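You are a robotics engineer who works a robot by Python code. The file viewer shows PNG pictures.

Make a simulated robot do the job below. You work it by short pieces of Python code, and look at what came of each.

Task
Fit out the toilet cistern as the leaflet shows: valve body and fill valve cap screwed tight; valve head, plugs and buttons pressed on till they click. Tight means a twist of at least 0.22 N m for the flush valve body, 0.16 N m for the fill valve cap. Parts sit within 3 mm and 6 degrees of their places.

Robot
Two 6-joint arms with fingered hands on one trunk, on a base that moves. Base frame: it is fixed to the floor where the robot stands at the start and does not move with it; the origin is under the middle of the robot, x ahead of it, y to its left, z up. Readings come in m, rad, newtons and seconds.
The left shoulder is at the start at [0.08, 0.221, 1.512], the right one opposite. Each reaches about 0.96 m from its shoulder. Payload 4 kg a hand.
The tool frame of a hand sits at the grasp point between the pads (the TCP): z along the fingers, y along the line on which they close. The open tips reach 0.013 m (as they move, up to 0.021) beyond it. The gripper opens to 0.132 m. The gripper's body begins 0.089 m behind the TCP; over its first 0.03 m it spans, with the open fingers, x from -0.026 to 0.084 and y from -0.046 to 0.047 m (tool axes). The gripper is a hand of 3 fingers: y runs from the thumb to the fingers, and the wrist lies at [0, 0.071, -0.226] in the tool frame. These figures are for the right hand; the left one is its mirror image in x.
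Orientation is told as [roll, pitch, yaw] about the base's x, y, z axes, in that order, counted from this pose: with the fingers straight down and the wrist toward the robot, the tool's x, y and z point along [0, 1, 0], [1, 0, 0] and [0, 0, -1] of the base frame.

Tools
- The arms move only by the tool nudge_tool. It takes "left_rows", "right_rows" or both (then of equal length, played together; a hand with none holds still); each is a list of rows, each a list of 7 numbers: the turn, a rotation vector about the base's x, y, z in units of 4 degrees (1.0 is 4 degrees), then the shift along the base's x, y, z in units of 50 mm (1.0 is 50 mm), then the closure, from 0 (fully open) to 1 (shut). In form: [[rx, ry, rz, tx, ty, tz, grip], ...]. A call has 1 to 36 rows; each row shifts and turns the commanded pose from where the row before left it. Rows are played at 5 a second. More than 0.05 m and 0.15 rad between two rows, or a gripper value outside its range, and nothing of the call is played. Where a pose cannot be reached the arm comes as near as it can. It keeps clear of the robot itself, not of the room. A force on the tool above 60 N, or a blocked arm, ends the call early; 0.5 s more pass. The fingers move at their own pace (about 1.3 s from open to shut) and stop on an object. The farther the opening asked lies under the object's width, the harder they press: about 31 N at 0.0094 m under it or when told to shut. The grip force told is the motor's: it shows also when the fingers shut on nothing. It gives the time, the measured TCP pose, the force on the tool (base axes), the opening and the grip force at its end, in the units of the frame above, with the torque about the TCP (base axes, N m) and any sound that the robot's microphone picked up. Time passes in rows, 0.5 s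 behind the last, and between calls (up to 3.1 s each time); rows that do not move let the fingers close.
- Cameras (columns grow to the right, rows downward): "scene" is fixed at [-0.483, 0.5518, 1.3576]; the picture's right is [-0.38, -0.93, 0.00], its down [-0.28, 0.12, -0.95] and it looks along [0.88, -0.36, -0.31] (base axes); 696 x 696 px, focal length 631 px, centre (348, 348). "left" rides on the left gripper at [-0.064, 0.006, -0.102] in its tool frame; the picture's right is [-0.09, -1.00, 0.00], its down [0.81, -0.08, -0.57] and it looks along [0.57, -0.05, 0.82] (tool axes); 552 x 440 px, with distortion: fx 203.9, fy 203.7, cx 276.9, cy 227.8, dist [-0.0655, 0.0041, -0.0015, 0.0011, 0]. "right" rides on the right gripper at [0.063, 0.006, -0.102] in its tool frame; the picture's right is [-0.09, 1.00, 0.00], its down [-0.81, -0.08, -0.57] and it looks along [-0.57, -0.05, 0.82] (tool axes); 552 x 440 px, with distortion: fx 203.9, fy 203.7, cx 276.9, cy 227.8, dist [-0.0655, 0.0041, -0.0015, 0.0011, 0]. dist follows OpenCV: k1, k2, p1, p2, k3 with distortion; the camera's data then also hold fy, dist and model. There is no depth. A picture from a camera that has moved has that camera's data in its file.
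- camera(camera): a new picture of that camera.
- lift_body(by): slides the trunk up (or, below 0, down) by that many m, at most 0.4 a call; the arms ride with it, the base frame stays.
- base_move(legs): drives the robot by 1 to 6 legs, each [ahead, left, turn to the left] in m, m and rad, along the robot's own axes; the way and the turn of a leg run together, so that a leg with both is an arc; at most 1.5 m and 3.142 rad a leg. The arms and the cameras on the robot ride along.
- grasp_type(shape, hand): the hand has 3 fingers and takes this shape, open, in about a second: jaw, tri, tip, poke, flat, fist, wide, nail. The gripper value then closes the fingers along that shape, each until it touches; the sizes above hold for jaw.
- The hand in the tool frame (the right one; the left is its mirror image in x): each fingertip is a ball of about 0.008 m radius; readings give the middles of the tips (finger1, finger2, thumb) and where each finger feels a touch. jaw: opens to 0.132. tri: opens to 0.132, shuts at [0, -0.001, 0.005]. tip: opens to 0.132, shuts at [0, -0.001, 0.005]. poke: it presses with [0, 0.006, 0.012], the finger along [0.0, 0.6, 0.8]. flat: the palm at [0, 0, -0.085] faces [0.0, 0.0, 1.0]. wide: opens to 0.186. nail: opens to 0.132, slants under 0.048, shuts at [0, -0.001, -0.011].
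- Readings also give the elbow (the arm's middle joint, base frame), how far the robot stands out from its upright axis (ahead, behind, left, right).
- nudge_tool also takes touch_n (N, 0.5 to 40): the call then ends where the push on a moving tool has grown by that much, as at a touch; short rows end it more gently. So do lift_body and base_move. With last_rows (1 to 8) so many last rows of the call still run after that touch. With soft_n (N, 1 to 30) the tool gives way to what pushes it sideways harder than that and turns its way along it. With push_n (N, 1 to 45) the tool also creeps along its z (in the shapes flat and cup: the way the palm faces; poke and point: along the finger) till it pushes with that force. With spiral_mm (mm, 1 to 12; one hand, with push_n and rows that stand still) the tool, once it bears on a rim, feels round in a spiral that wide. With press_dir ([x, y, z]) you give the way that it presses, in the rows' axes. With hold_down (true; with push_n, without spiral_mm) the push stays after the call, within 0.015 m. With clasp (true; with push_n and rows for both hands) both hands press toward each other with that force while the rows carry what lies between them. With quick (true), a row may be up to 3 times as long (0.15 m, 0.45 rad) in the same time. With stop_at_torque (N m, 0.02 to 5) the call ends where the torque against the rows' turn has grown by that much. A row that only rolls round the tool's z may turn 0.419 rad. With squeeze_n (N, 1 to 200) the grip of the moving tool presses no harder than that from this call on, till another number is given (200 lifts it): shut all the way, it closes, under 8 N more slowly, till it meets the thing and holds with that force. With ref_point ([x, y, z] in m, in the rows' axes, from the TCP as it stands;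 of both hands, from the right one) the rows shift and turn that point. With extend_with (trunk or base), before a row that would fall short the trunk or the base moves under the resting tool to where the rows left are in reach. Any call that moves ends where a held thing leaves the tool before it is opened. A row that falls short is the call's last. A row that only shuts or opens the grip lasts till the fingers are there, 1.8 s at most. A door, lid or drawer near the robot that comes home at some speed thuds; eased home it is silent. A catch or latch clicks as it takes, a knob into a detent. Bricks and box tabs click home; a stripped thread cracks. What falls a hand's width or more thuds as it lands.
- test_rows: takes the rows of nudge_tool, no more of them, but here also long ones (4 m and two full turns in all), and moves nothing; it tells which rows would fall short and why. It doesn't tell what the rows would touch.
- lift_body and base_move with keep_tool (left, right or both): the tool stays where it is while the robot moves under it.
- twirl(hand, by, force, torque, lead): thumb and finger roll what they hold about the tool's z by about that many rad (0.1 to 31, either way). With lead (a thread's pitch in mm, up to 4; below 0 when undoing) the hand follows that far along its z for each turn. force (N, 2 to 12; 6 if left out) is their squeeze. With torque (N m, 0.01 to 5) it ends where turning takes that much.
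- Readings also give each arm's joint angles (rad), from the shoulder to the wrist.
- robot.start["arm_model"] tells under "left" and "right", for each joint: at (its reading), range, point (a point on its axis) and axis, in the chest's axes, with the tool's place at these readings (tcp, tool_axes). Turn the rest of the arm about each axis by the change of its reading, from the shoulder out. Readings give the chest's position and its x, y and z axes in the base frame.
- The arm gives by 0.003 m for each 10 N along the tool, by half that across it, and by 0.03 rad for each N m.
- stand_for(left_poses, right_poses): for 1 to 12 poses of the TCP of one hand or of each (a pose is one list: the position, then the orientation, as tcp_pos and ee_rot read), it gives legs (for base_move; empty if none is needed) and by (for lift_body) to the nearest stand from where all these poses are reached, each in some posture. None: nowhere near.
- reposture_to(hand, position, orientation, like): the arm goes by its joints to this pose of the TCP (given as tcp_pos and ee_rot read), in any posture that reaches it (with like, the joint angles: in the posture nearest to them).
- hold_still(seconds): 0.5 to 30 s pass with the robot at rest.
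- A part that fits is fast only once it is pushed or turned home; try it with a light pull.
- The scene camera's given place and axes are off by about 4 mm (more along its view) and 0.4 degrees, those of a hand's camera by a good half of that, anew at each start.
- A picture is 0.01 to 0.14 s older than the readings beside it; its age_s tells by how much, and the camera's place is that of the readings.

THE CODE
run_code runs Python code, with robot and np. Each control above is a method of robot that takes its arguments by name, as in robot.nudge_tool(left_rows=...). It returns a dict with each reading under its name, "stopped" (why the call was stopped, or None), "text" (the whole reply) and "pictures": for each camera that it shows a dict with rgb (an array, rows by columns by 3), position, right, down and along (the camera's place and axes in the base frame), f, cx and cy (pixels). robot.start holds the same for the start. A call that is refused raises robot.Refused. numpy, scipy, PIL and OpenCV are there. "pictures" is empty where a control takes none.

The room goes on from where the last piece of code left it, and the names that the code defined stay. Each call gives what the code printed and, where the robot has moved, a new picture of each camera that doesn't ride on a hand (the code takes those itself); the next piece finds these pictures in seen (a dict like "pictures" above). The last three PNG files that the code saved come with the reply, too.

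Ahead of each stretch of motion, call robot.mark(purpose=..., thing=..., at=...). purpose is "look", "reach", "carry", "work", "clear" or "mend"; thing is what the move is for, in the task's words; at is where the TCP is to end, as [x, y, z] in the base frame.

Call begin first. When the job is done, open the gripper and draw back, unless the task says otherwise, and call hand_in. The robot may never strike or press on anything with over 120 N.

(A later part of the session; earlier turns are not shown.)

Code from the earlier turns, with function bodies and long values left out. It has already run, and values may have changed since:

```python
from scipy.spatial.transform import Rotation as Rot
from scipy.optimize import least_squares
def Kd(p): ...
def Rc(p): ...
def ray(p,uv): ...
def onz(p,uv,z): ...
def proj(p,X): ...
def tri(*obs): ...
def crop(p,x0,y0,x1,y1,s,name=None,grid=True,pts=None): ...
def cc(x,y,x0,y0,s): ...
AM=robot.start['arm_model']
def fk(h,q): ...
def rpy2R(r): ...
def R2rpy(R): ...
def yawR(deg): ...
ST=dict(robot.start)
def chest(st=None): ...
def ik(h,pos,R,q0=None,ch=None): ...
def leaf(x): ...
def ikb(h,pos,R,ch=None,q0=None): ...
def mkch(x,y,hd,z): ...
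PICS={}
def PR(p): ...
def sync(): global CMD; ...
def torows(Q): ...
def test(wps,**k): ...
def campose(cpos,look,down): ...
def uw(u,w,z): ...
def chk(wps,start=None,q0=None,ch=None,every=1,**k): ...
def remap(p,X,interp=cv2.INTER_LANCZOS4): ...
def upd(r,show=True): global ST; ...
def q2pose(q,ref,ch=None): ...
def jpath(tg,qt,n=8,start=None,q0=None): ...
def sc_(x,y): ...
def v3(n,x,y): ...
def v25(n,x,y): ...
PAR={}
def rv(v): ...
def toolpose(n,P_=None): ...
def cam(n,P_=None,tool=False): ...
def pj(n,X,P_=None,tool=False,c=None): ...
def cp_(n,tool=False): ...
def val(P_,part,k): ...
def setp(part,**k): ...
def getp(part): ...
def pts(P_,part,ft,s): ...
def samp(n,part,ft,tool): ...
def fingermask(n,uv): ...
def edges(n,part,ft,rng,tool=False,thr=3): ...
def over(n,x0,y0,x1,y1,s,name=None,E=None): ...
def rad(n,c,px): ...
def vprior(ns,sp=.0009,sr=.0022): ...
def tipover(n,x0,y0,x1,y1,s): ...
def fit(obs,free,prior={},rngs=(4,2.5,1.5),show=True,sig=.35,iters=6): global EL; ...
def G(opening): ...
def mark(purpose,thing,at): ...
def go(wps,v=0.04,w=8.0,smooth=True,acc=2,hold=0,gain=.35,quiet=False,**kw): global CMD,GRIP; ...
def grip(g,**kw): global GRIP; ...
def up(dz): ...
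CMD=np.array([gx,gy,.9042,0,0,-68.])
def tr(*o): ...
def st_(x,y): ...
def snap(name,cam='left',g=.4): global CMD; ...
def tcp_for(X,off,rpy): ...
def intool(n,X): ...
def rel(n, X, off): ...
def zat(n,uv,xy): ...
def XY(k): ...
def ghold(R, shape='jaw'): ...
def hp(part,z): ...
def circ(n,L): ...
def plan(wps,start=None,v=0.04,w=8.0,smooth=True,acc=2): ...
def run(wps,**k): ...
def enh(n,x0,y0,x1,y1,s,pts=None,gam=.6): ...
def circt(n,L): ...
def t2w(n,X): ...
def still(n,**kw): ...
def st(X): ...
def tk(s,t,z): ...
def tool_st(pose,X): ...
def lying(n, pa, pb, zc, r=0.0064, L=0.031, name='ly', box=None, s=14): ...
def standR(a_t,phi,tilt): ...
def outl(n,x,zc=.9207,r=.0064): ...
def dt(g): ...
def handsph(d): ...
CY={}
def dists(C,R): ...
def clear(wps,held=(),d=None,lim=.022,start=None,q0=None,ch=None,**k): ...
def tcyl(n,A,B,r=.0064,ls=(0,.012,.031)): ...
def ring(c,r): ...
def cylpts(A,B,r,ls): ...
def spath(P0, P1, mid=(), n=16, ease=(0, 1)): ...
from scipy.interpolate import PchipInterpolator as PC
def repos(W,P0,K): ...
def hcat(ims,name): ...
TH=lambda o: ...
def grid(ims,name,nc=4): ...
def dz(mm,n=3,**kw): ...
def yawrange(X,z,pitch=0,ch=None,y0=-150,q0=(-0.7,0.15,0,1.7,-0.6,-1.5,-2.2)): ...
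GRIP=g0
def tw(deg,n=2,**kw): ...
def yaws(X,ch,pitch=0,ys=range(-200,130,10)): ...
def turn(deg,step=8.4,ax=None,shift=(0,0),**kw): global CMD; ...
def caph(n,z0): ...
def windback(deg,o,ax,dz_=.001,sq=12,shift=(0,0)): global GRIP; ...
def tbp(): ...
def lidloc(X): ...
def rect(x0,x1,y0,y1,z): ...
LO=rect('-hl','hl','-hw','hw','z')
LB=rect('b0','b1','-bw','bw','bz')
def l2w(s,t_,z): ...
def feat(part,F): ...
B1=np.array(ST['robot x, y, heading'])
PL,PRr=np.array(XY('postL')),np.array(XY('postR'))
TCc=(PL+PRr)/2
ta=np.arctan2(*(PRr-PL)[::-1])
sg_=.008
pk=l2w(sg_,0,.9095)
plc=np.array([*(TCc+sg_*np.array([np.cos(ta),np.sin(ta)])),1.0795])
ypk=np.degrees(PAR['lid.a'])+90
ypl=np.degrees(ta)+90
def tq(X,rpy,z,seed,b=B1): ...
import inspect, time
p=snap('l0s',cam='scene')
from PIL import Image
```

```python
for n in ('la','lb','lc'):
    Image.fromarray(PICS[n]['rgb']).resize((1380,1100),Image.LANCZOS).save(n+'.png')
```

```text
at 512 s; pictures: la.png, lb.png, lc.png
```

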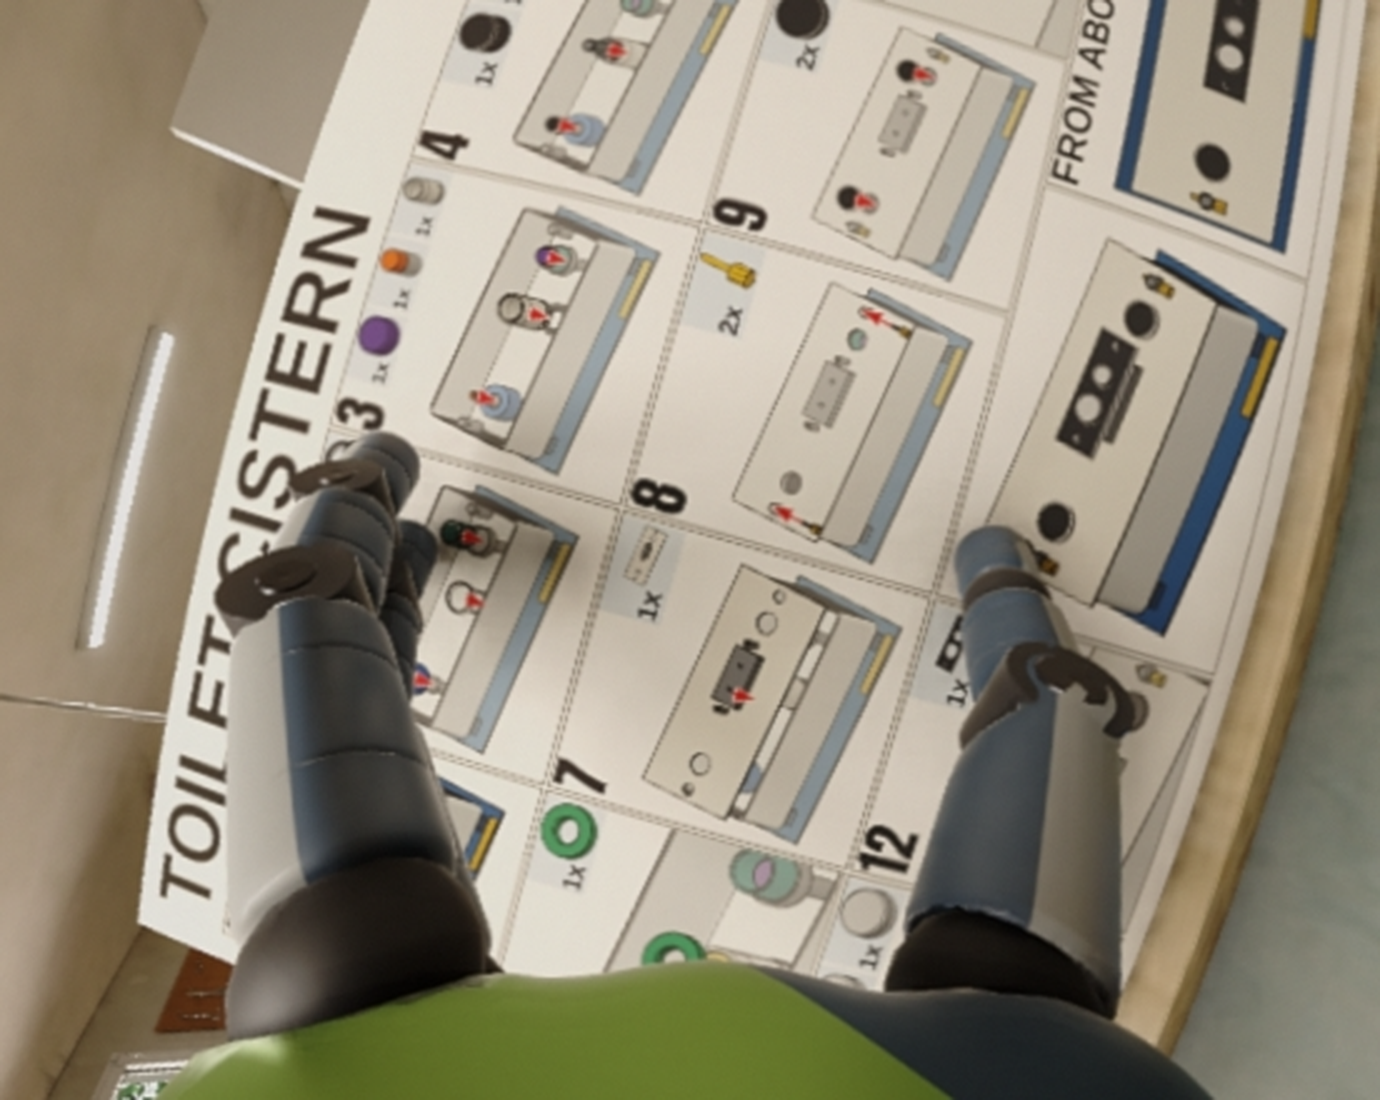

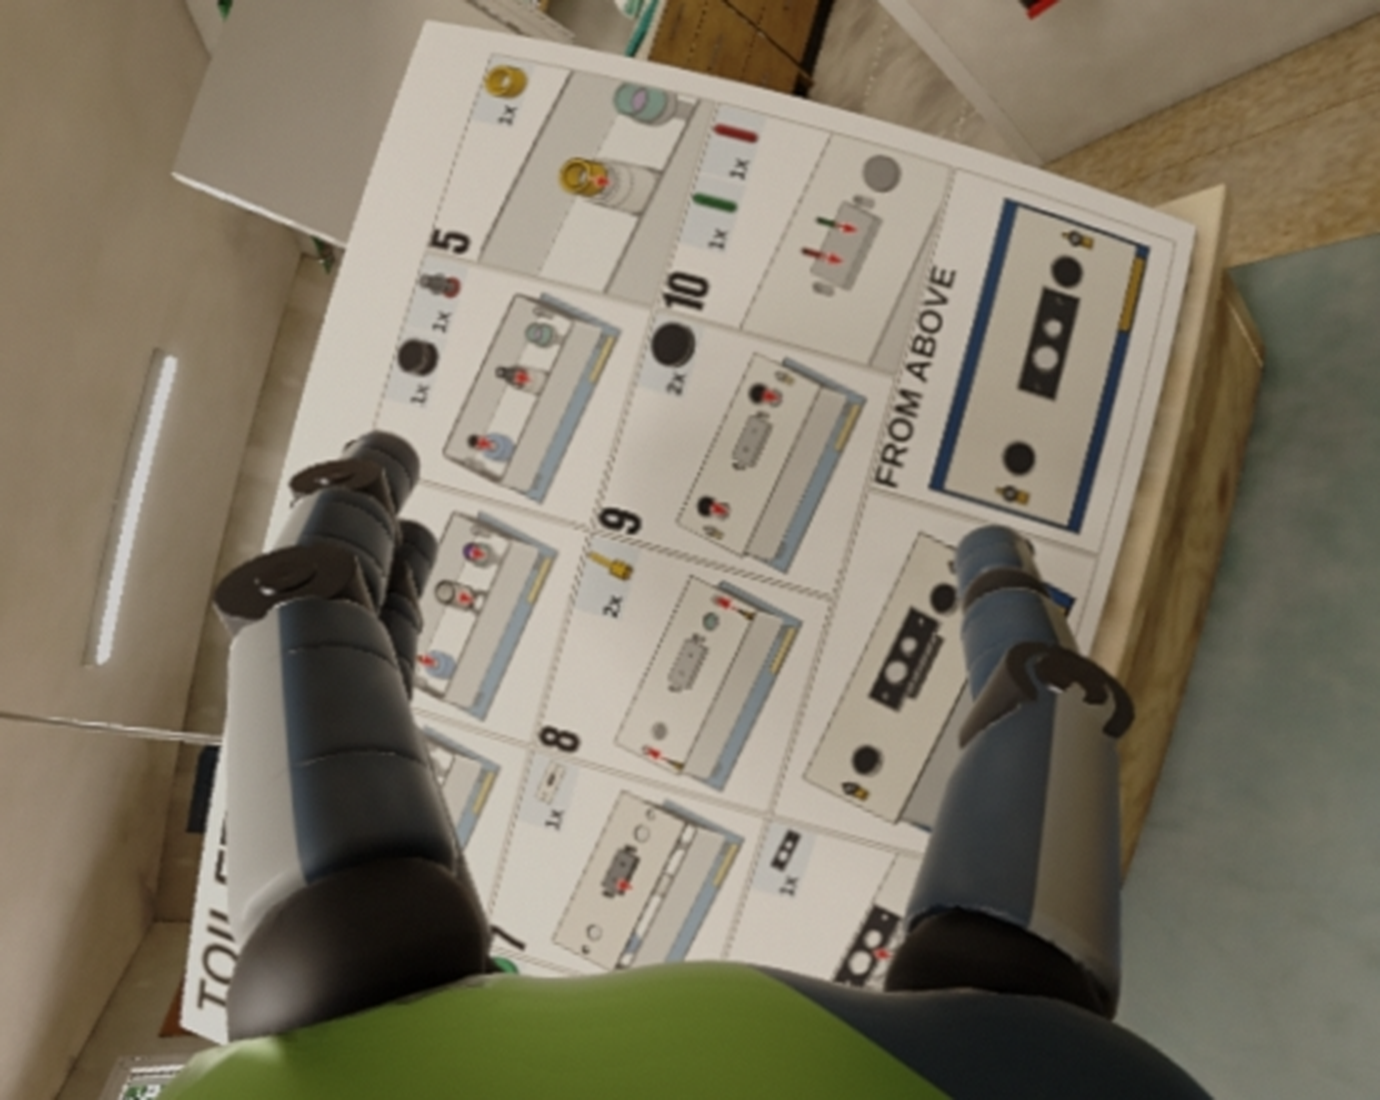

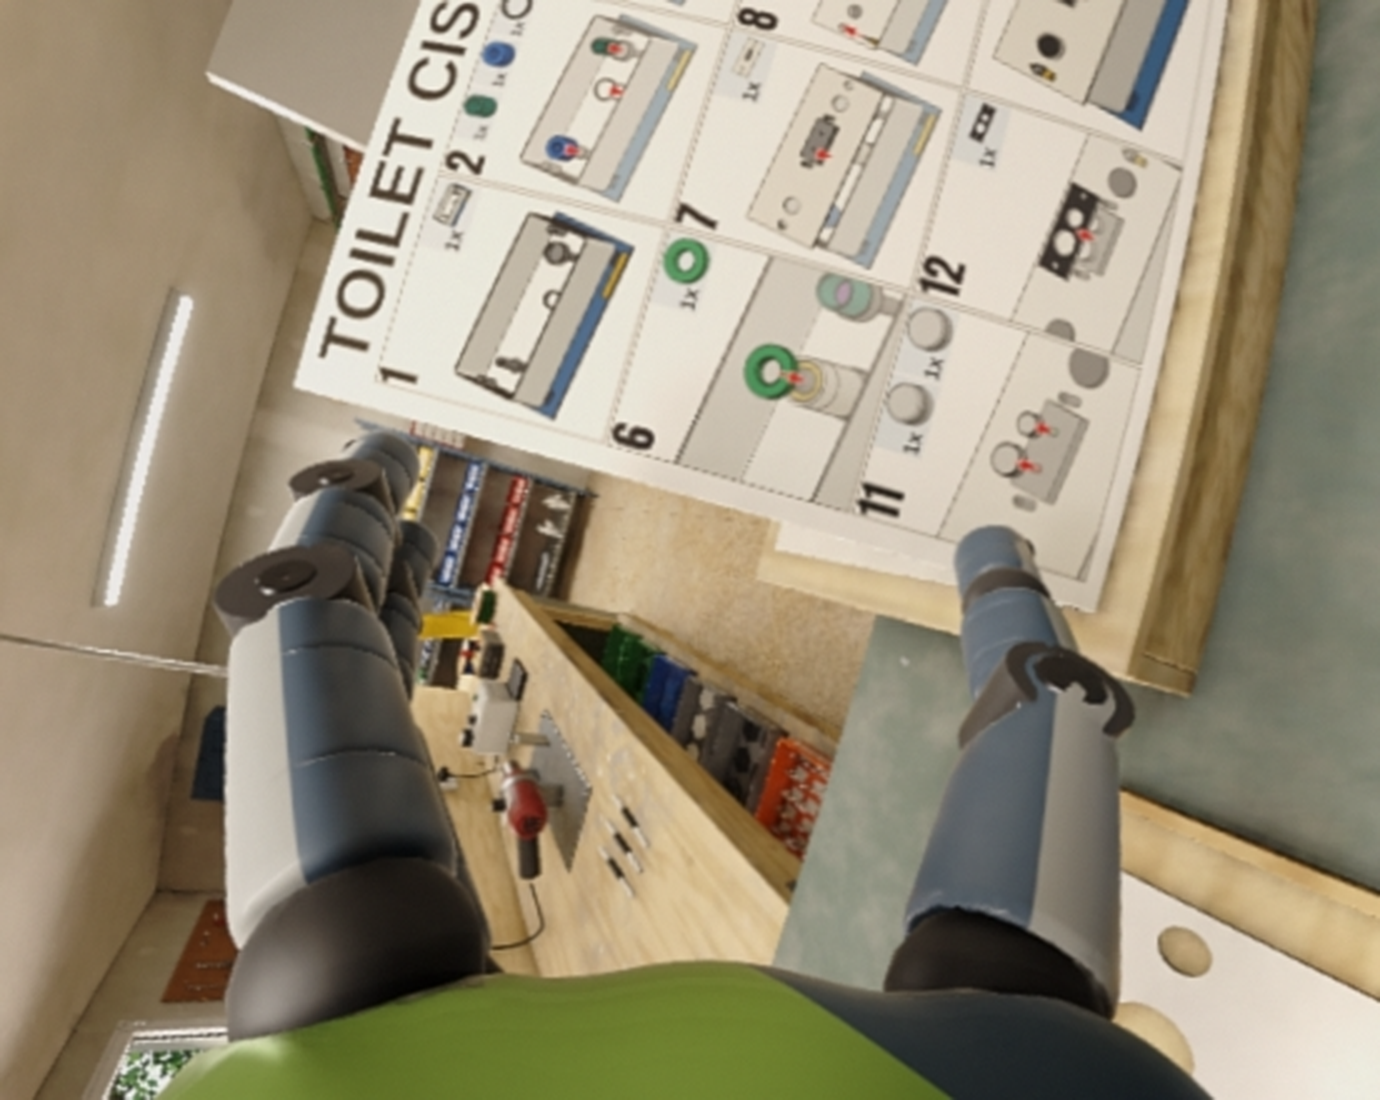

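```python
print(pk,plc,ypk,ypl,B1)
def stand(l,f=0,dh=0,b=B1):
    return (b[0]+f*np.cos(b[2])-l*np.sin(b[2]), b[1]+f*np.sin(b[2])+l*np.cos(b[2]), b[2]+dh)
def margin(X,rpy,z,seed,b):
    q,e=ik('left',X,rpy2R(np.radians(rpy)),seed,mkch(b[0],b[1],b[2],z));return q,e
pk=l2w(.008,0,.9125); plc=np.array(tk(.008,0,1.0825))
t0=time.time()
for l,f in ((0,0),(-.05,0),(.05,0),(-.1,0),(.1,0),(0,.03),(0,-.05),(.05,-.05),(-.1,-.05)):
    b=stand(l,f)
    print('stand',l,f)
    for roll in (-10,0,8,15):
        a=tq(pk,[roll,0,194.6],1.5,[0,.5,0,1.,0,-1,2.8],b)
        c=tq(plc,[roll,0,17.93],1.585,[-.8,.8,0,.6,.5,-1.9,.9],b)
        d=tq(plc+[0,0,.032],[roll,0,17.93],1.585,[-.8,.8,0,.6,.5,-1.9,.9],b)
        print('   roll',roll,'pick',a,'seat',c,'hover',d)
print(time.time()-t0)
```

```text
[0.6295 0.3102 0.9095] [ 0.5656 -0.2255  1.0795] 194.60738514198064 17.925632806961204 [ 0.0374 -0.136   0.266 ]
stand 0 0
   roll -10 pick [1.11, -0.85, 3.0, 0.011] seat [0.85, -1.98, 0.83, 0.0] hover [0.91, -2.01, 0.89, 0.012]
   roll 0 pick [1.1, -0.86, 2.99, 0.0] seat [0.6, -1.96, 0.88, 0.0] hover [0.6, -2.01, 0.92, 0.009]
   roll 8 pick [1.07, -0.88, 2.92, 0.0] seat [0.21, -1.84, 0.87, 0.006] hover [0.4, -1.98, 0.94, 0.0]
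   roll 15 pick [1.01, -0.89, 2.85, 0.0] seat [0.21, -1.85, 0.94, 0.019] hover [0.21, -1.92, 0.97, 0.011]
stand -0.05 0
   roll -10 pick [1.08, -0.83, 2.97, 0.0] seat [1.05, -2.01, 0.84, 0.021] hover [1.17, -2.01, 0.92, 0.038]
   roll 0 pick [1.06, -0.86, 2.87, 0.0] seat [0.63, -2.01, 0.86, 0.022] hover [0.35, -2.01, 0.81, 0.035]
   roll 8 pick [1.01, -0.89, 2.8, 0.0] seat [0.45, -2.01, 0.89, 0.012] hover [0.27, -2.01, 0.88, 0.022]
   roll 15 pick [0.94, -0.91, 2.73, 0.0] seat [0.38, -2.01, 0.94, 0.0] hover [0.23, -2.01, 0.94, 0.01]
stand 0.05 0
   roll -10 pick [1.12, -0.86, 3.0, 0.025] seat [0.48, -1.8, 0.77, 0.0] hover [0.66, -1.91, 0.85, 0.0]
   roll 0 pick [1.11, -0.86, 3.0, 0.014] seat [0.21, -1.73, 0.81, 0.012] hover [0.21, -1.79, 0.84, 0.005]
   roll 8 pick [1.09, -0.87, 3.0, 0.004] seat [0.21, -1.75, 0.9, 0.027] hover [0.21, -1.81, 0.93, 0.02]
   roll 15 pick [1.06, -0.87, 2.97, 0.0] seat [0.21, -1.77, 0.96, 0.041] hover [0.21, -1.84, 0.99, 0.034]
stand -0.1 0
   roll -10 pick [1.03, -0.81, 2.85, 0.0] seat [1.28, -2.01, 0.83, 0.042] hover [1.4, -2.01, 0.9, 0.057]
   roll 0 pick [0.99, -0.85, 2.75, 0.0] seat [0.32, -2.01, 0.72, 0.046] hover [0.03, -1.96, 0.68, 0.053]
   roll 8 pick [0.92, -0.88, 2.68, 0.0] seat [0.26, -2.01, 0.81, 0.034] hover [0.03, -1.97, 0.78, 0.04]
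   roll 15 pick [0.82, -0.91, 2.61, 0.0] seat [0.03, -1.91, 0.84, 0.02] hover [0.03, -1.98, 0.86, 0.028]
stand 0.1 0
   roll -10 pick [1.11, -0.86, 3.0, 0.04] seat [0.21, -1.6, 0.72, 0.018] hover [0.21, -1.67, 0.75, 0.01]
   roll 0 pick [1.1, -0.85, 3.0, 0.028] seat [0.21, -1.63, 0.84, 0.035] hover [0.21, -1.69, 0.87, 0.028]
   roll 8 pick [1.08, -0.84, 3.0, 0.018] seat [0.21, -1.66, 0.92, 0.05] hover [0.21, -1.72, 0.94, 0.043]
   roll 15 pick [1.06, -0.84, 3.0, 0.009] seat [0.21, -1.68, 0.98, 0.064] hover [0.21, -1.75, 1.0, 0.058]
stand 0 0.03
   roll -10 pick [1.26, -0.9, 3.0, 0.01] seat [1.01, -2.01, 0.9, 0.002] hover [1.1, -2.01, 0.98, 0.02]
   roll 0 pick [1.25, -0.92, 2.99, 0.0] seat [0.77, -2.01, 0.96, 0.005] hover [0.65, -2.01, 0.98, 0.023]
   roll 8 pick [1.22, -0.93, 2.92, 0.0] seat [0.56, -1.99, 0.99, 0.0] hover [0.44, -2.01, 1.0, 0.012]
   roll 15 pick [1.17, -0.95, 2.87, 0.0] seat [0.21, -1.88, 0.98, 0.007] hover [0.34, -2.0, 1.04, 0.0]
stand 0 -0.05
   roll -10 pick [0.8, -0.72, 3.0, 0.013] seat [0.33, -1.8, 0.64, 0.0] hover [0.59, -1.95, 0.74, 0.0]
   roll 0 pick [0.77, -0.73, 2.99, 0.0] seat [0.21, -1.77, 0.73, 0.014] hover [0.21, -1.83, 0.75, 0.007]
   roll 8 pick [0.72, -0.74, 2.88, 0.0] seat [0.21, -1.79, 0.81, 0.027] hover [0.21, -1.85, 0.83, 0.02]
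   roll 15 pick [0.63, -0.74, 2.77, 0.0] seat [0.21, -1.81, 0.87, 0.04] hover [0.21, -1.87, 0.9, 0.033]
stand 0.05 -0.05
   roll -10 pick [0.81, -0.73, 3.0, 0.026] seat [0.21, -1.65, 0.64, 0.019] hover [0.21, -1.72, 0.67, 0.011]
   roll 0 pick [0.78, -0.73, 3.0, 0.012] seat [0.21, -1.68, 0.76, 0.034] hover [0.21, -1.74, 0.78, 0.027]
   roll 8 pick [0.77, -0.74, 3.0, 0.0] seat [0.21, -1.7, 0.84, 0.048] hover [0.21, -1.77, 0.86, 0.041]
   roll 15 pick [0.71, -0.74, 2.9, 0.0] seat [0.21, -1.73, 0.9, 0.062] hover [0.21, -1.79, 0.92, 0.055]
stand -0.1 -0.05
   roll -10 pick [0.67, -0.66, 2.87, 0.0] seat [0.76, -2.01, 0.66, 0.028] hover [0.3, -2.01, 0.56, 0.042]
   roll 0 pick [0.59, -0.68, 2.72, 0.0] seat [0.45, -2.01, 0.69, 0.019] hover [0.25, -2.01, 0.67, 0.03]
   roll 8 pick [0.42, -0.67, 2.57, 0.0] seat [0.37, -2.01, 0.76, 0.009] hover [0.03, -1.91, 0.72, 0.016]
   roll 15 pick [0.21, -0.64, 2.39, 0.005] seat [0.21, -1.95, 0.8, 0.002] hover [0.03, -1.93, 0.79, 0.004]
7.4886863231658936
at 512 s; pictures: none, as the robot has not moved
```

```python
cp0,cR0=chest()
def tq2(X,rpy,z,seed):
    q,e=ik('left',X,rpy2R(np.radians(rpy)),seed,(np.r_[cp0[:2],z],cR0));return np.r_[q[[3,5,6]].round(2),round(e,3)].tolist()
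for pitch in (0,-2,-4):
    for roll in (3,5,7,9,11):
        a=tq2(pk,[roll,pitch,194.6],1.585,[0,.5,0,1.,0,-1,2.8])
        a2=tq2(pk+[0,0,.06],[roll,pitch,194.6],1.585,[0,.5,0,1.,0,-1,2.8])
        c=tq2(plc,[roll,pitch,17.93],1.585,[-.8,.8,0,.6,.5,-1.9,.9])
        d=tq2(plc+[0,0,.032],[roll,pitch,17.93],1.585,[-.8,.8,0,.6,.5,-1.9,.9])
        e=tq2(plc+[0,0,.042],[roll,pitch,17.93],1.585,[-.8,.8,0,.6,.5,-1.9,.9])
        print('p',pitch,'r',roll,'pick',a,a2,'seat',c,'hover',d,e)
print(rpy2R(np.radians([8,-3,0])).round(3))
```

```text
p 0 r 3 pick [0.63, -0.53, 2.85, 0.0] [0.98, -0.78, 2.94, 0.0] seat [0.45, -1.92, 0.87, 0.0] hover [0.53, -2.01, 0.92, 0.006] [0.48, -2.01, 0.92, 0.01]
p 0 r 5 pick [0.61, -0.54, 2.8, 0.0] [0.97, -0.78, 2.92, 0.0] seat [0.21, -1.83, 0.84, 0.0] hover [0.5, -2.01, 0.93, 0.003] [0.45, -2.01, 0.93, 0.007]
p 0 r 7 pick [0.59, -0.54, 2.75, 0.0] [0.95, -0.79, 2.89, 0.0] seat [0.21, -1.83, 0.86, 0.004] hover [0.47, -2.01, 0.94, 0.0] [0.43, -2.01, 0.94, 0.003]
p 0 r 9 pick [0.56, -0.55, 2.7, 0.0] [0.94, -0.79, 2.87, 0.0] seat [0.21, -1.84, 0.88, 0.007] hover [0.25, -1.92, 0.91, 0.0] [0.4, -2.01, 0.96, 0.0]
p 0 r 11 pick [0.53, -0.55, 2.64, 0.0] [0.93, -0.8, 2.84, 0.0] seat [0.21, -1.84, 0.9, 0.011] hover [0.21, -1.91, 0.92, 0.004] [0.21, -1.93, 0.93, 0.002]
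p -2 r 3 pick [0.56, -0.54, 2.86, 0.0] [0.94, -0.8, 2.95, 0.0] seat [0.56, -1.95, 0.9, 0.0] hover [0.59, -2.01, 0.94, 0.008] [0.54, -2.01, 0.94, 0.012]
p -2 r 5 pick [0.54, -0.54, 2.81, 0.0] [0.93, -0.81, 2.93, 0.0] seat [0.46, -1.92, 0.9, 0.0] hover [0.55, -2.01, 0.95, 0.005] [0.5, -2.01, 0.95, 0.009]
p -2 r 7 pick [0.51, -0.54, 2.76, 0.0] [0.92, -0.81, 2.9, 0.0] seat [0.23, -1.83, 0.87, 0.0] hover [0.51, -2.01, 0.96, 0.002] [0.47, -2.01, 0.96, 0.006]
p -2 r 9 pick [0.48, -0.54, 2.71, 0.0] [0.9, -0.81, 2.88, 0.0] seat [0.21, -1.83, 0.89, 0.004] hover [0.47, -2.0, 0.97, 0.0] [0.44, -2.01, 0.97, 0.003]
p -2 r 11 pick [0.43, -0.54, 2.65, 0.0] [0.89, -0.82, 2.86, 0.0] seat [0.21, -1.83, 0.91, 0.008] hover [0.21, -1.9, 0.93, 0.0] [0.4, -2.0, 0.98, 0.0]
p -4 r 3 pick [0.47, -0.54, 2.87, 0.0] [0.89, -0.82, 2.96, 0.0] seat [0.65, -1.96, 0.92, 0.0] hover [0.65, -2.01, 0.96, 0.009] [0.6, -2.01, 0.96, 0.014]
p -4 r 5 pick [0.44, -0.53, 2.81, 0.0] [0.88, -0.83, 2.94, 0.0] seat [0.57, -1.94, 0.92, 0.0] hover [0.6, -2.01, 0.96, 0.007] [0.55, -2.01, 0.97, 0.012]
p -4 r 7 pick [0.4, -0.53, 2.76, 0.0] [0.87, -0.83, 2.91, 0.0] seat [0.46, -1.91, 0.93, 0.0] hover [0.56, -2.01, 0.97, 0.005] [0.52, -2.01, 0.98, 0.009]
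p -4 r 9 pick [0.35, -0.52, 2.69, 0.0] [0.86, -0.83, 2.89, 0.0] seat [0.21, -1.81, 0.9, 0.0] hover [0.53, -2.01, 0.99, 0.002] [0.48, -2.01, 0.99, 0.006]
p -4 r 11 pick [0.21, -0.48, 2.58, 0.0] [0.84, -0.83, 2.87, 0.0] seat [0.21, -1.82, 0.92, 0.004] hover [0.46, -1.99, 0.99, 0.0] [0.46, -2.01, 1.0, 0.002]
[[-0.007  0.999  0.052]
 [ 0.99  -0.     0.139]
 [ 0.139  0.052 -0.989]]
at 512 s; pictures: none, as the robot has not moved
```

```python
def chs(l,f,z,dh=0):
    h=B1[2];R=Rot.from_euler('z',dh).as_matrix()
    return (np.r_[cp0[:2]+[f*np.cos(h)-l*np.sin(h),f*np.sin(h)+l*np.cos(h)],z],R@cR0)
def tq3(X,rpy,seed,ch):
    q,e=ik('left',X,rpy2R(np.radians(rpy)),seed,ch);return np.r_[q[[3,5,6]].round(2),round(e,3)].tolist()
SP=[0,.5,0,1.,0,-1,2.8];SQ=[-.8,.8,0,.6,.5,-1.9,.9]
for roll in (0,-3,-6,-9,-12):
    print('roll',roll,'pick',[ (l,tq3(pk,[roll,0,194.6],SP,chs(l,0,1.585))) for l in (0,-.03,-.06)])
    for l,f in ((.02,0),(.04,0),(.06,0),(.08,0),(.06,.03),(.09,.03)):
        print('    ',l,f,'seat',tq3(plc,[roll,0,17.93],SQ,chs(l,f,1.585)),'hover',tq3(plc+[0,0,.035],[roll,0,17.93],SQ,chs(l,f,1.585)))
```

```text
roll 0 pick [(0, [0.64, -0.53, 2.93, 0.0]), (-0.03, [0.6, -0.52, 2.82, 0.0]), (-0.06, [0.53, -0.5, 2.7, 0.0])]
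     0.02 0 seat [0.28, -1.81, 0.81, 0.0] hover [0.6, -2.0, 0.92, 0.0]
     0.04 0 seat [0.21, -1.75, 0.81, 0.008] hover [0.24, -1.83, 0.84, 0.0]
     0.06 0 seat [0.21, -1.71, 0.82, 0.017] hover [0.21, -1.78, 0.85, 0.009]
     0.08 0 seat [0.21, -1.67, 0.83, 0.026] hover [0.21, -1.74, 0.86, 0.018]
     0.06 0.03 seat [0.21, -1.73, 0.85, 0.004] hover [0.47, -1.9, 0.95, 0.0]
     0.09 0.03 seat [0.21, -1.68, 0.87, 0.018] hover [0.21, -1.74, 0.9, 0.01]
roll -3 pick [(0, [0.65, -0.52, 3.0, 0.0]), (-0.03, [0.62, -0.51, 2.9, 0.0]), (-0.06, [0.56, -0.49, 2.78, 0.0])]
     0.02 0 seat [0.51, -1.89, 0.83, 0.0] hover [0.69, -2.01, 0.91, 0.001]
     0.04 0 seat [0.21, -1.74, 0.77, 0.003] hover [0.51, -1.92, 0.88, 0.0]
     0.06 0 seat [0.21, -1.7, 0.78, 0.012] hover [0.21, -1.77, 0.81, 0.003]
     0.08 0 seat [0.21, -1.66, 0.79, 0.02] hover [0.21, -1.73, 0.82, 0.012]
     0.06 0.03 seat [0.34, -1.78, 0.85, 0.0] hover [0.61, -1.94, 0.96, 0.0]
     0.09 0.03 seat [0.21, -1.67, 0.83, 0.013] hover [0.21, -1.74, 0.87, 0.004]
roll -6 pick [(0, [0.66, -0.52, 3.0, 0.006]), (-0.03, [0.63, -0.5, 2.97, 0.0]), (-0.06, [0.58, -0.49, 2.86, 0.0])]
     0.02 0 seat [0.63, -1.91, 0.83, 0.0] hover [0.76, -2.01, 0.9, 0.002]
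     0.04 0 seat [0.39, -1.8, 0.78, 0.0] hover [0.63, -1.95, 0.88, 0.0]
     0.06 0 seat [0.21, -1.69, 0.75, 0.007] hover [0.39, -1.83, 0.83, 0.0]
     0.08 0 seat [0.21, -1.66, 0.76, 0.015] hover [0.21, -1.73, 0.79, 0.007]
     0.06 0.03 seat [0.53, -1.83, 0.87, 0.0] hover [0.71, -1.95, 0.95, 0.0]
     0.09 0.03 seat [0.21, -1.66, 0.8, 0.007] hover [0.34, -1.78, 0.87, 0.0]
roll -9 pick [(0, [0.67, -0.52, 3.0, 0.011]), (-0.03, [0.64, -0.5, 3.0, 0.004]), (-0.06, [0.59, -0.48, 2.95, 0.0])]
     0.02 0 seat [0.71, -1.92, 0.82, 0.0] hover [0.83, -2.01, 0.89, 0.002]
     0.04 0 seat [0.55, -1.84, 0.79, 0.0] hover [0.72, -1.96, 0.87, 0.0]
     0.06 0 seat [0.21, -1.69, 0.71, 0.002] hover [0.55, -1.88, 0.84, 0.0]
     0.08 0 seat [0.21, -1.65, 0.72, 0.01] hover [0.21, -1.72, 0.75, 0.002]
     0.06 0.03 seat [0.65, -1.85, 0.86, 0.0] hover [0.79, -1.95, 0.94, 0.0]
     0.09 0.03 seat [0.21, -1.65, 0.76, 0.002] hover [0.54, -1.83, 0.89, 0.0]
roll -12 pick [(0, [0.69, -0.52, 3.0, 0.017]), (-0.03, [0.65, -0.5, 3.0, 0.009]), (-0.06, [0.6, -0.47, 3.0, 0.002])]
     0.02 0 seat [0.78, -1.92, 0.8, 0.0] hover [0.9, -2.01, 0.87, 0.001]
     0.04 0 seat [0.65, -1.86, 0.78, 0.0] hover [0.79, -1.96, 0.86, 0.0]
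     0.06 0 seat [0.43, -1.76, 0.73, 0.0] hover [0.65, -1.89, 0.83, 0.0]
     0.08 0 seat [0.21, -1.64, 0.68, 0.006] hover [0.43, -1.79, 0.78, 0.0]
     0.06 0.03 seat [0.73, -1.86, 0.85, 0.0] hover [0.86, -1.95, 0.93, 0.0]
     0.09 0.03 seat [0.43, -1.72, 0.78, 0.0] hover [0.65, -1.85, 0.89, 0.0]
at 512 s; pictures: none, as the robot has not moved
```

```python
CY['head']=[.5727,-.246,.029,1.033,1.046]
mark('clear','valve head',[.574,-.2454,1.175])
grip(G(.074)); sync()
r=upd(robot.lift_body(by=0.125)); sync()
print(CMD, ST['chest position'], ST['left_joint angles'], ST.get('trunk travel left (down, up)'))
p=snap('d0')
Image.fromarray(p['rgb']).resize((1104,880),Image.LANCZOS).save('d0.png')
```

```text
t 513.1 pos [ 0.5728 -0.2438  1.0498] rpy [   0.4    -0.34 -159.68] F [0.7, -0.2, 1.3] M [0.04, 0.01, -0.03] open 0.073 gf 0.1 | stopped: None | left joints allow a turn about the tool's z of: [0.698, -0.873]
   tips [[-0.0123, 0.0445, 0.0055], [0.0116, 0.0449, 0.0046], [-0.0001, -0.0462, 0.0041]]
t 515.0 pos [ 0.5735 -0.2445  1.1748] rpy [   0.4    -0.34 -159.68] F [-0.4, -0.1, 0.3] M [0.01, -0.04, -0.03] open 0.073 gf 0.1 | stopped: None | 
[   0.5735   -0.2445    1.1748    0.4011   -0.3438 -159.6833] [0.0386, -0.1372, 1.5841] [-0.946, 0.621, 0.0, 1.351, -0.579, -1.566, -2.224] [-0.838, 0.002]
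  snap d0 cam-derived - cmd [ 0.1 -1.  -1.3] [ 0.14 -0.09 -0.09]
at 515 s; pictures: scene, d0.png
```

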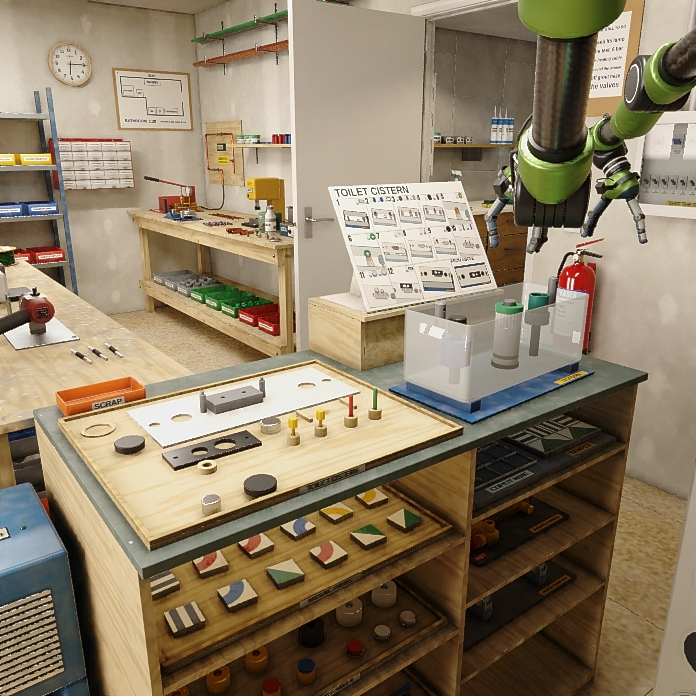

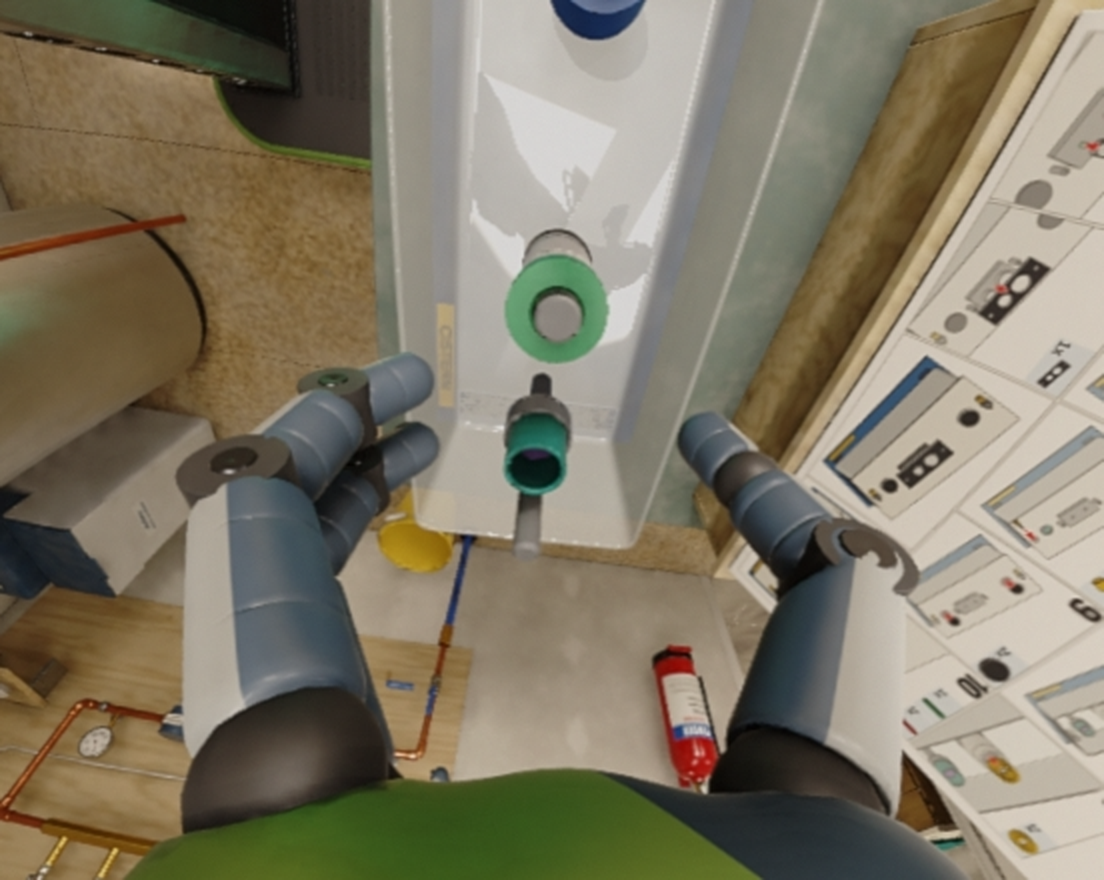

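```python
cp0,cR0=chest()
for z,y in ((.9125,194.6),(.94,194.6),(.94,190),(.95,188)):
    print(z,y,tq3(l2w(.008,0,z),[0,0,y],SP,None),tq3(l2w(.008,0,z),[2,0,y],SP,None))
tg=np.r_[l2w(.008,0,.942),0,0,191]
W=jpath(tg,SP,n=16)
print(np.array(W).round(3))
clear([list(w) for w in W],d=.045,lim=.06)
```

```text
0.9125 194.6 [0.64, -0.53, 2.93, 0.0] [0.63, -0.53, 2.88, 0.0]
0.94 194.6 [0.83, -0.66, 2.96, 0.0] [0.82, -0.66, 2.92, 0.0]
0.94 190 [0.82, -0.67, 2.82, 0.0] [0.81, -0.67, 2.78, 0.0]
0.95 188 [0.87, -0.71, 2.77, 0.0] [0.86, -0.72, 2.74, 0.0]
[[   0.608   -0.246    1.162   12.975   -3.514 -144.706]
 [   0.647   -0.239    1.157   24.263   -9.85  -130.165]
 [   0.688   -0.222    1.156   33.723  -18.781 -116.211]
 [   0.729   -0.192    1.159   40.986  -29.644 -102.475]
 [   0.766   -0.149    1.162   45.478  -41.768  -87.983]
 [   0.795   -0.094    1.163   45.577  -54.387  -70.561]
 [   0.813   -0.03     1.159   36.094  -66.121  -44.454]
 [   0.819    0.04     1.149    4.838  -72.843    3.07 ]
 [   0.812    0.108    1.132  -31.701  -68.366   56.049]
 [   0.792    0.172    1.108  -45.053  -57.07    86.549]
 [   0.764    0.225    1.078  -46.348  -44.182  106.282]
 [   0.73     0.265    1.045  -42.362  -31.489  122.666]
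 [   0.695    0.291    1.013  -35.173  -19.908  138.453]
 [   0.665    0.305    0.983  -25.438  -10.247  154.873]
 [   0.642    0.31     0.959  -13.519   -3.35   172.434]
 [   0.629    0.31     0.942   -0.       0.     191.   ]]
  clear: {'leaflet': (-52, 0.47), 'block': (17, 0.97), 'tray': (39, 1.0), 'table': (49, 1.0)} ik err 0.0 q4min 0.83 q6 -1.56 q7 -2.22 2.85 rows 47
at 515 s; pictures: none, as the robot has not moved
```

```python
def wpath(tg,qt,K,n=16,start=None,q0=None,q6m=-1.85,ch=None):
    """TCP along the midpoints K, last joint turning evenly, hand as upright as the wrist allows"""
    start=CMD if start is None else np.array(start,float);ch=ch or chest();cp,cR=ch
    qs,_=ik('left',start[:3],PR(start),q0,ch);qe,e=ik('left',tg[:3],PR(tg),qt,ch);assert e<1e-3
    K=np.array([list(start[:3])]+[list(k) for k in K]+[list(tg[:3])]);sp=PC(np.linspace(0,1,len(K)),K)
    rg=np.array(AM['left']['range']).copy();rg[5,0]=q6m;rg[3,0]=.5;idx=[0,1,3,4,5];out=[];ref=start;q=qs.copy()
    z0,z1=PR(start)[:,2],PR(tg)[:,2]
    for t in np.linspace(0,1,n+1)[1:-1]:
        q[6]=qs[6]+(qe[6]-qs[6])*t;X=sp(t);zt=z0*max(0,1-3*t)+z1*max(0,3*t-2)+np.array([0,0,-1.])*(1-max(0,1-3*t)-max(0,3*t-2))
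        def f(x):
            qq=q.copy();qq[idx]=x;p,R,_=fk('left',qq);return np.r_[cp+cR@p-X,.01*((cR@R)[:,2]-zt)]
        s=least_squares(f,np.clip(q[idx],rg[idx,0]+1e-3,rg[idx,1]-1e-3),bounds=(rg[idx,0],rg[idx,1]));q[idx]=s.x
        ref=q2pose(q,ref,ch);out.append(list(ref))
    return out+[list(tg)]
W=wpath(tg,SP,[(.56,-.12,1.16),(.56,.04,1.08),(.59,.2,1.0)])
print(np.array(W).round(3))
clear(W,d=.045,lim=.08)
```

```text
[[   0.569   -0.217    1.173    0.182   -0.389 -135.111]
 [   0.564   -0.187    1.17    12.833    1.021 -116.257]
 [   0.561   -0.154    1.166   26.308   -4.617 -101.65 ]
 [   0.56    -0.12     1.16    34.266  -15.502  -88.102]
 [   0.56    -0.083    1.148   34.922  -29.162  -72.407]
 [   0.56    -0.042    1.127   24.147  -42.025  -48.184]
 [   0.56    -0.001    1.102    0.323  -46.313  -11.352]
 [   0.56     0.04     1.08   -19.663  -37.226   23.258]
 [   0.563    0.081    1.059  -24.663  -22.293   46.585]
 [   0.571    0.124    1.038  -18.078   -8.479   64.421]
 [   0.581    0.164    1.018   -0.002    0.001   80.88 ]
 [   0.59     0.2      1.      -0.001    0.002  109.338]
 [   0.599    0.232    0.984   -0.       0.002  135.772]
 [   0.608    0.261    0.968    0.       0.002  158.338]
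 [   0.619    0.287    0.955    0.001    0.002  176.53 ]
 [   0.629    0.31     0.942    0.       0.     191.   ]]
  clear: {'wL': (11, 0.42), 'block': (15, 0.96), 'postL': (21, 0.37), 'wB': (38, 0.42), 'tray': (39, 1.0), 'table': (49, 1.0), 'cap': (62, 0.36), 'btnL': (66, 0.95), 'piston': (76, 0.36)} ik err 0.0 q4min 0.83 q6 -1.89 q7 -2.22 2.85 rows 49
at 515 s; pictures: none, as the robot has not moved
```

```python
W=wpath(tg,SP,[(.555,-.08,1.18),(.555,.1,1.1),(.59,.23,1.01)],n=24)
W=[w+[G(.074)] for w in W]
print(np.array(W).round(3)[::2])
clear(W,d=.045,lim=.08,w=8.2)
```

```text
[[   0.569   -0.218    1.177    0.246   -0.392 -142.19     0.431]
 [   0.561   -0.164    1.179   16.158    1.116 -114.542    0.431]
 [   0.556   -0.109    1.18    32.989   -8.865  -94.778    0.431]
 [   0.555   -0.05     1.176   39.27   -26.566  -75.55     0.431]
 [   0.555    0.013    1.15    26.755  -44.99   -44.281    0.431]
 [   0.555    0.073    1.116   -8.688  -47.567    8.784    0.431]
 [   0.557    0.125    1.085  -26.739  -29.513   47.416    0.431]
 [   0.568    0.171    1.054  -20.529   -9.677   70.169    0.431]
 [   0.583    0.212    1.024   -0.002    0.001   93.062    0.431]
 [   0.596    0.246    0.997   -0.       0.002  129.125    0.431]
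 [   0.609    0.276    0.973    0.       0.002  159.474    0.431]
 [   0.623    0.3      0.952    0.001    0.002  182.13     0.431]]
  clear: {'block': (16, 0.97), 'tray': (39, 1.0), 'table': (49, 1.0), 'wL': (64, 0.38), 'postL': (67, 0.34), 'btnL': (68, 0.95), 'wB': (71, 0.38)} ik err 0.0 q4min 0.83 q6 -1.87 q7 -2.22 2.85 rows 48
at 515 s; pictures: none, as the robot has not moved
```

```python
mark('reach','lid',l2w(.008,0,.9125))
run(W,w=8.2)
p=snap('d1');snap('d1s',cam='scene')
F=feat('lid',LO+LB)
enh('d1',0,0,552,440,2,pts=pj('d1',F),gam=.9).save('d1.png')
```

```text
t 525.9 pos [0.6293 0.3107 0.9428] rpy [  -0.23    0.06 -169.48] F [1.5, -0.4, 0.7] M [-0.01, -0.02, 0.01] open 0.0732 gf 0.1 | stopped: None | left joints allow a turn about the tool's z of: [1.047, 0.0]
   err mm [-0.2  0.5  0.8] deg [ 0.24 -0.01 -0.48] q [0.11, 0.496, 0.0, 0.883, 0.188, -0.693, 2.848] chest z 1.5841
  snap d1 cam-derived - cmd [0.7 1.2 1.6] [ 0.24 -0.16 -0.44]
at 526 s; pictures: scene, d1.png
```

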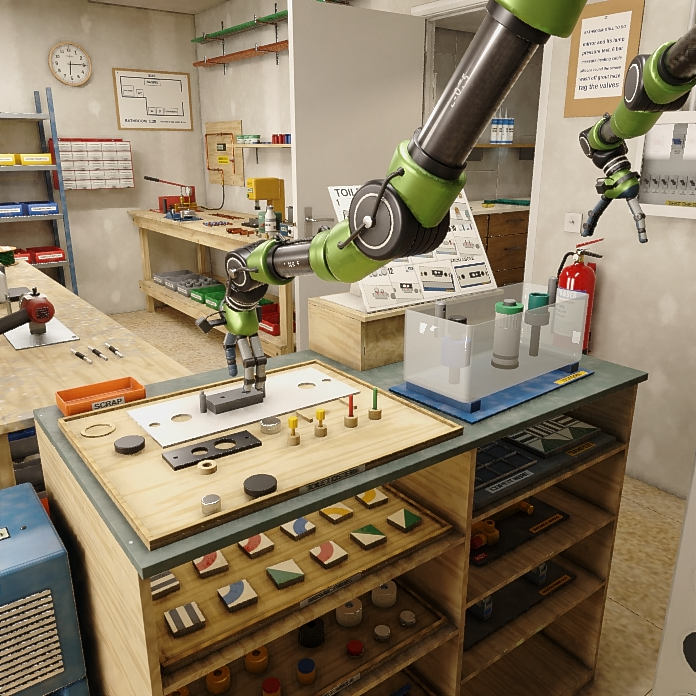

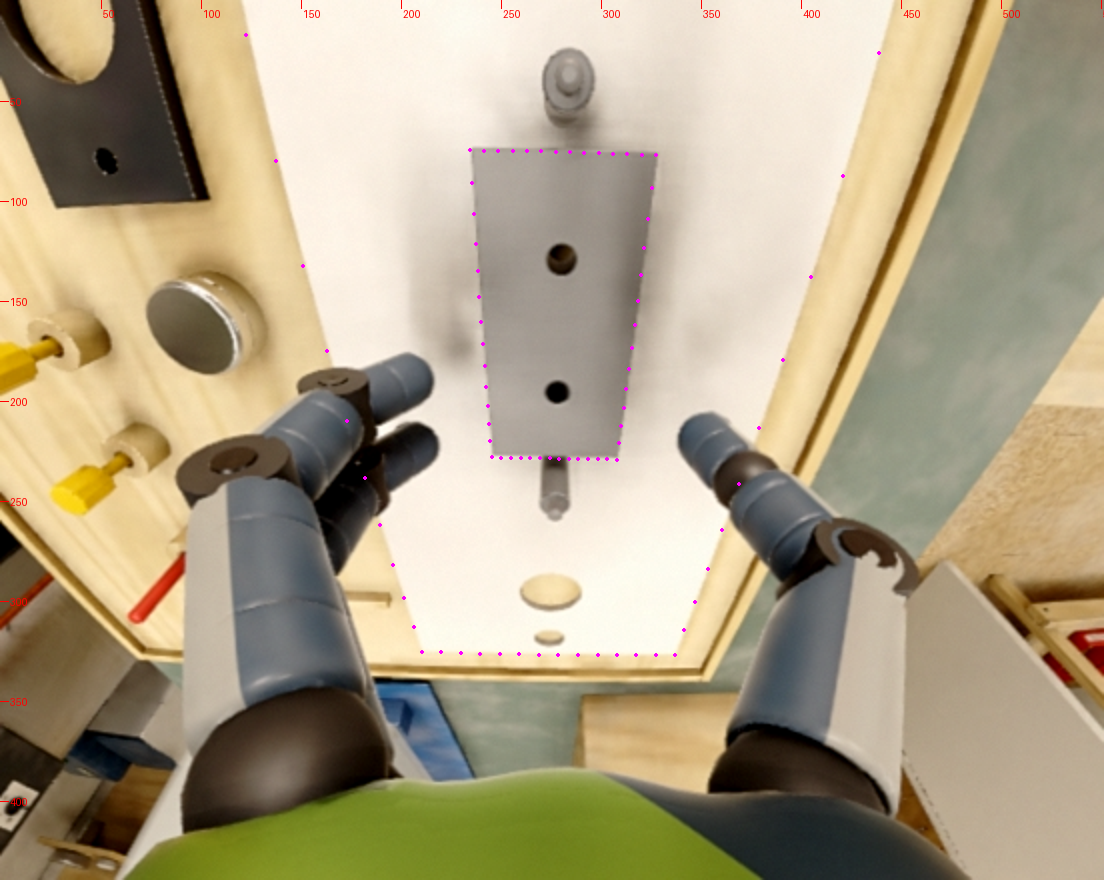

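```python
LO2=[LO[0],LO[2],LO[3]]
E,res=fit([('d1','lid',LO2+LB)],['lid.x','lid.y','lid.a','lid.bw','lid.b0','lid.b1','lid.bz','lid.hw','lid.hl'],{**vprior(['d1'],.0006,.0015),'lid.x':(.6315,.001),'lid.y':(.3025,.001),'lid.hl':(.2047,.0005),'lid.bz':(.9137,.0005)})
a=l2w(.0515,0,0);setp('bh1',x=a[0],y=a[1],r=.004,z=PAR['lid.bz']);a=l2w(.0085,0,0);setp('bh2',x=a[0],y=a[1],r=.004,z=PAR['lid.bz'])
a=l2w(-.1846,0,0);setp('lh2',x=a[0],y=a[1],r=.0112,z=PAR['lid.z']);a=l2w(-.1348,0,0);setp('lH2',x=a[0],y=a[1],r=.0185,z=PAR['lid.z'])
C=[('c','r','z','all')]
E2,res=fit([('d1',k,C) for k in ('bh1','bh2')]+[('d1',k,[('c','r','z','near',100)]) for k in ('lh2','lH2')],[f'{k}.{a}' for k in ('bh1','bh2','lh2','lH2') for a in 'xyr'],rngs=(3,2,1.5))
def w2l(X): d=np.array(X[:2])-XY('lid');a=PAR['lid.a'];return np.array([d@[np.cos(a),np.sin(a)],d@[-np.sin(a),np.cos(a)]]).round(4)
for k in ('bh1','bh2','lh2','lH2'): print(k,w2l(XY(k)))
hcat([over('d1',225,10,335,270,4,E=E+E2),over('d1',200,270,350,340,6,E=E+E2)],'a.png')
enh('d1',0,140,100,320,6,gam=1).save('b.png')
```

```text
rms 0.22 n 151
  lid x=0.6317(0.5) y=0.3029(0.8) a=1.8251(1.9) bw=0.0249(0.2) b0=-0.0198(0.8) b1=0.0798(0.9) bz=0.9137(0.5) hw=0.0899(0.3) hl=0.2046(0.5)
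  v.d1 0=-0.0001(0.5) 1=-0.0001(0.6) 2=0.0002(0.5) 3=-0.0000(1.2) 4=0.0007(1.2) 5=-0.0000(1.5)
rms 0.1 n 72
  bh1 x=0.6187(0.1) y=0.3533(0.1) r=0.0044(0.1)
  bh2 x=0.6297(0.2) y=0.3108(0.2) r=0.0042(0.1)
  lh2 x=0.6779(0.5) y=0.1246(1.0) r=0.0099(0.5)
  lH2 x=0.6655(0.3) y=0.1728(0.5) r=0.0187(0.3)
bh1 [ 0.0521 -0.0001]
bh2 [ 0.0082 -0.    ]
lh2 [-0.1842  0.0002]
lH2 [-0.1344  0.    ]
at 526 s; pictures: a.png, b.png
```

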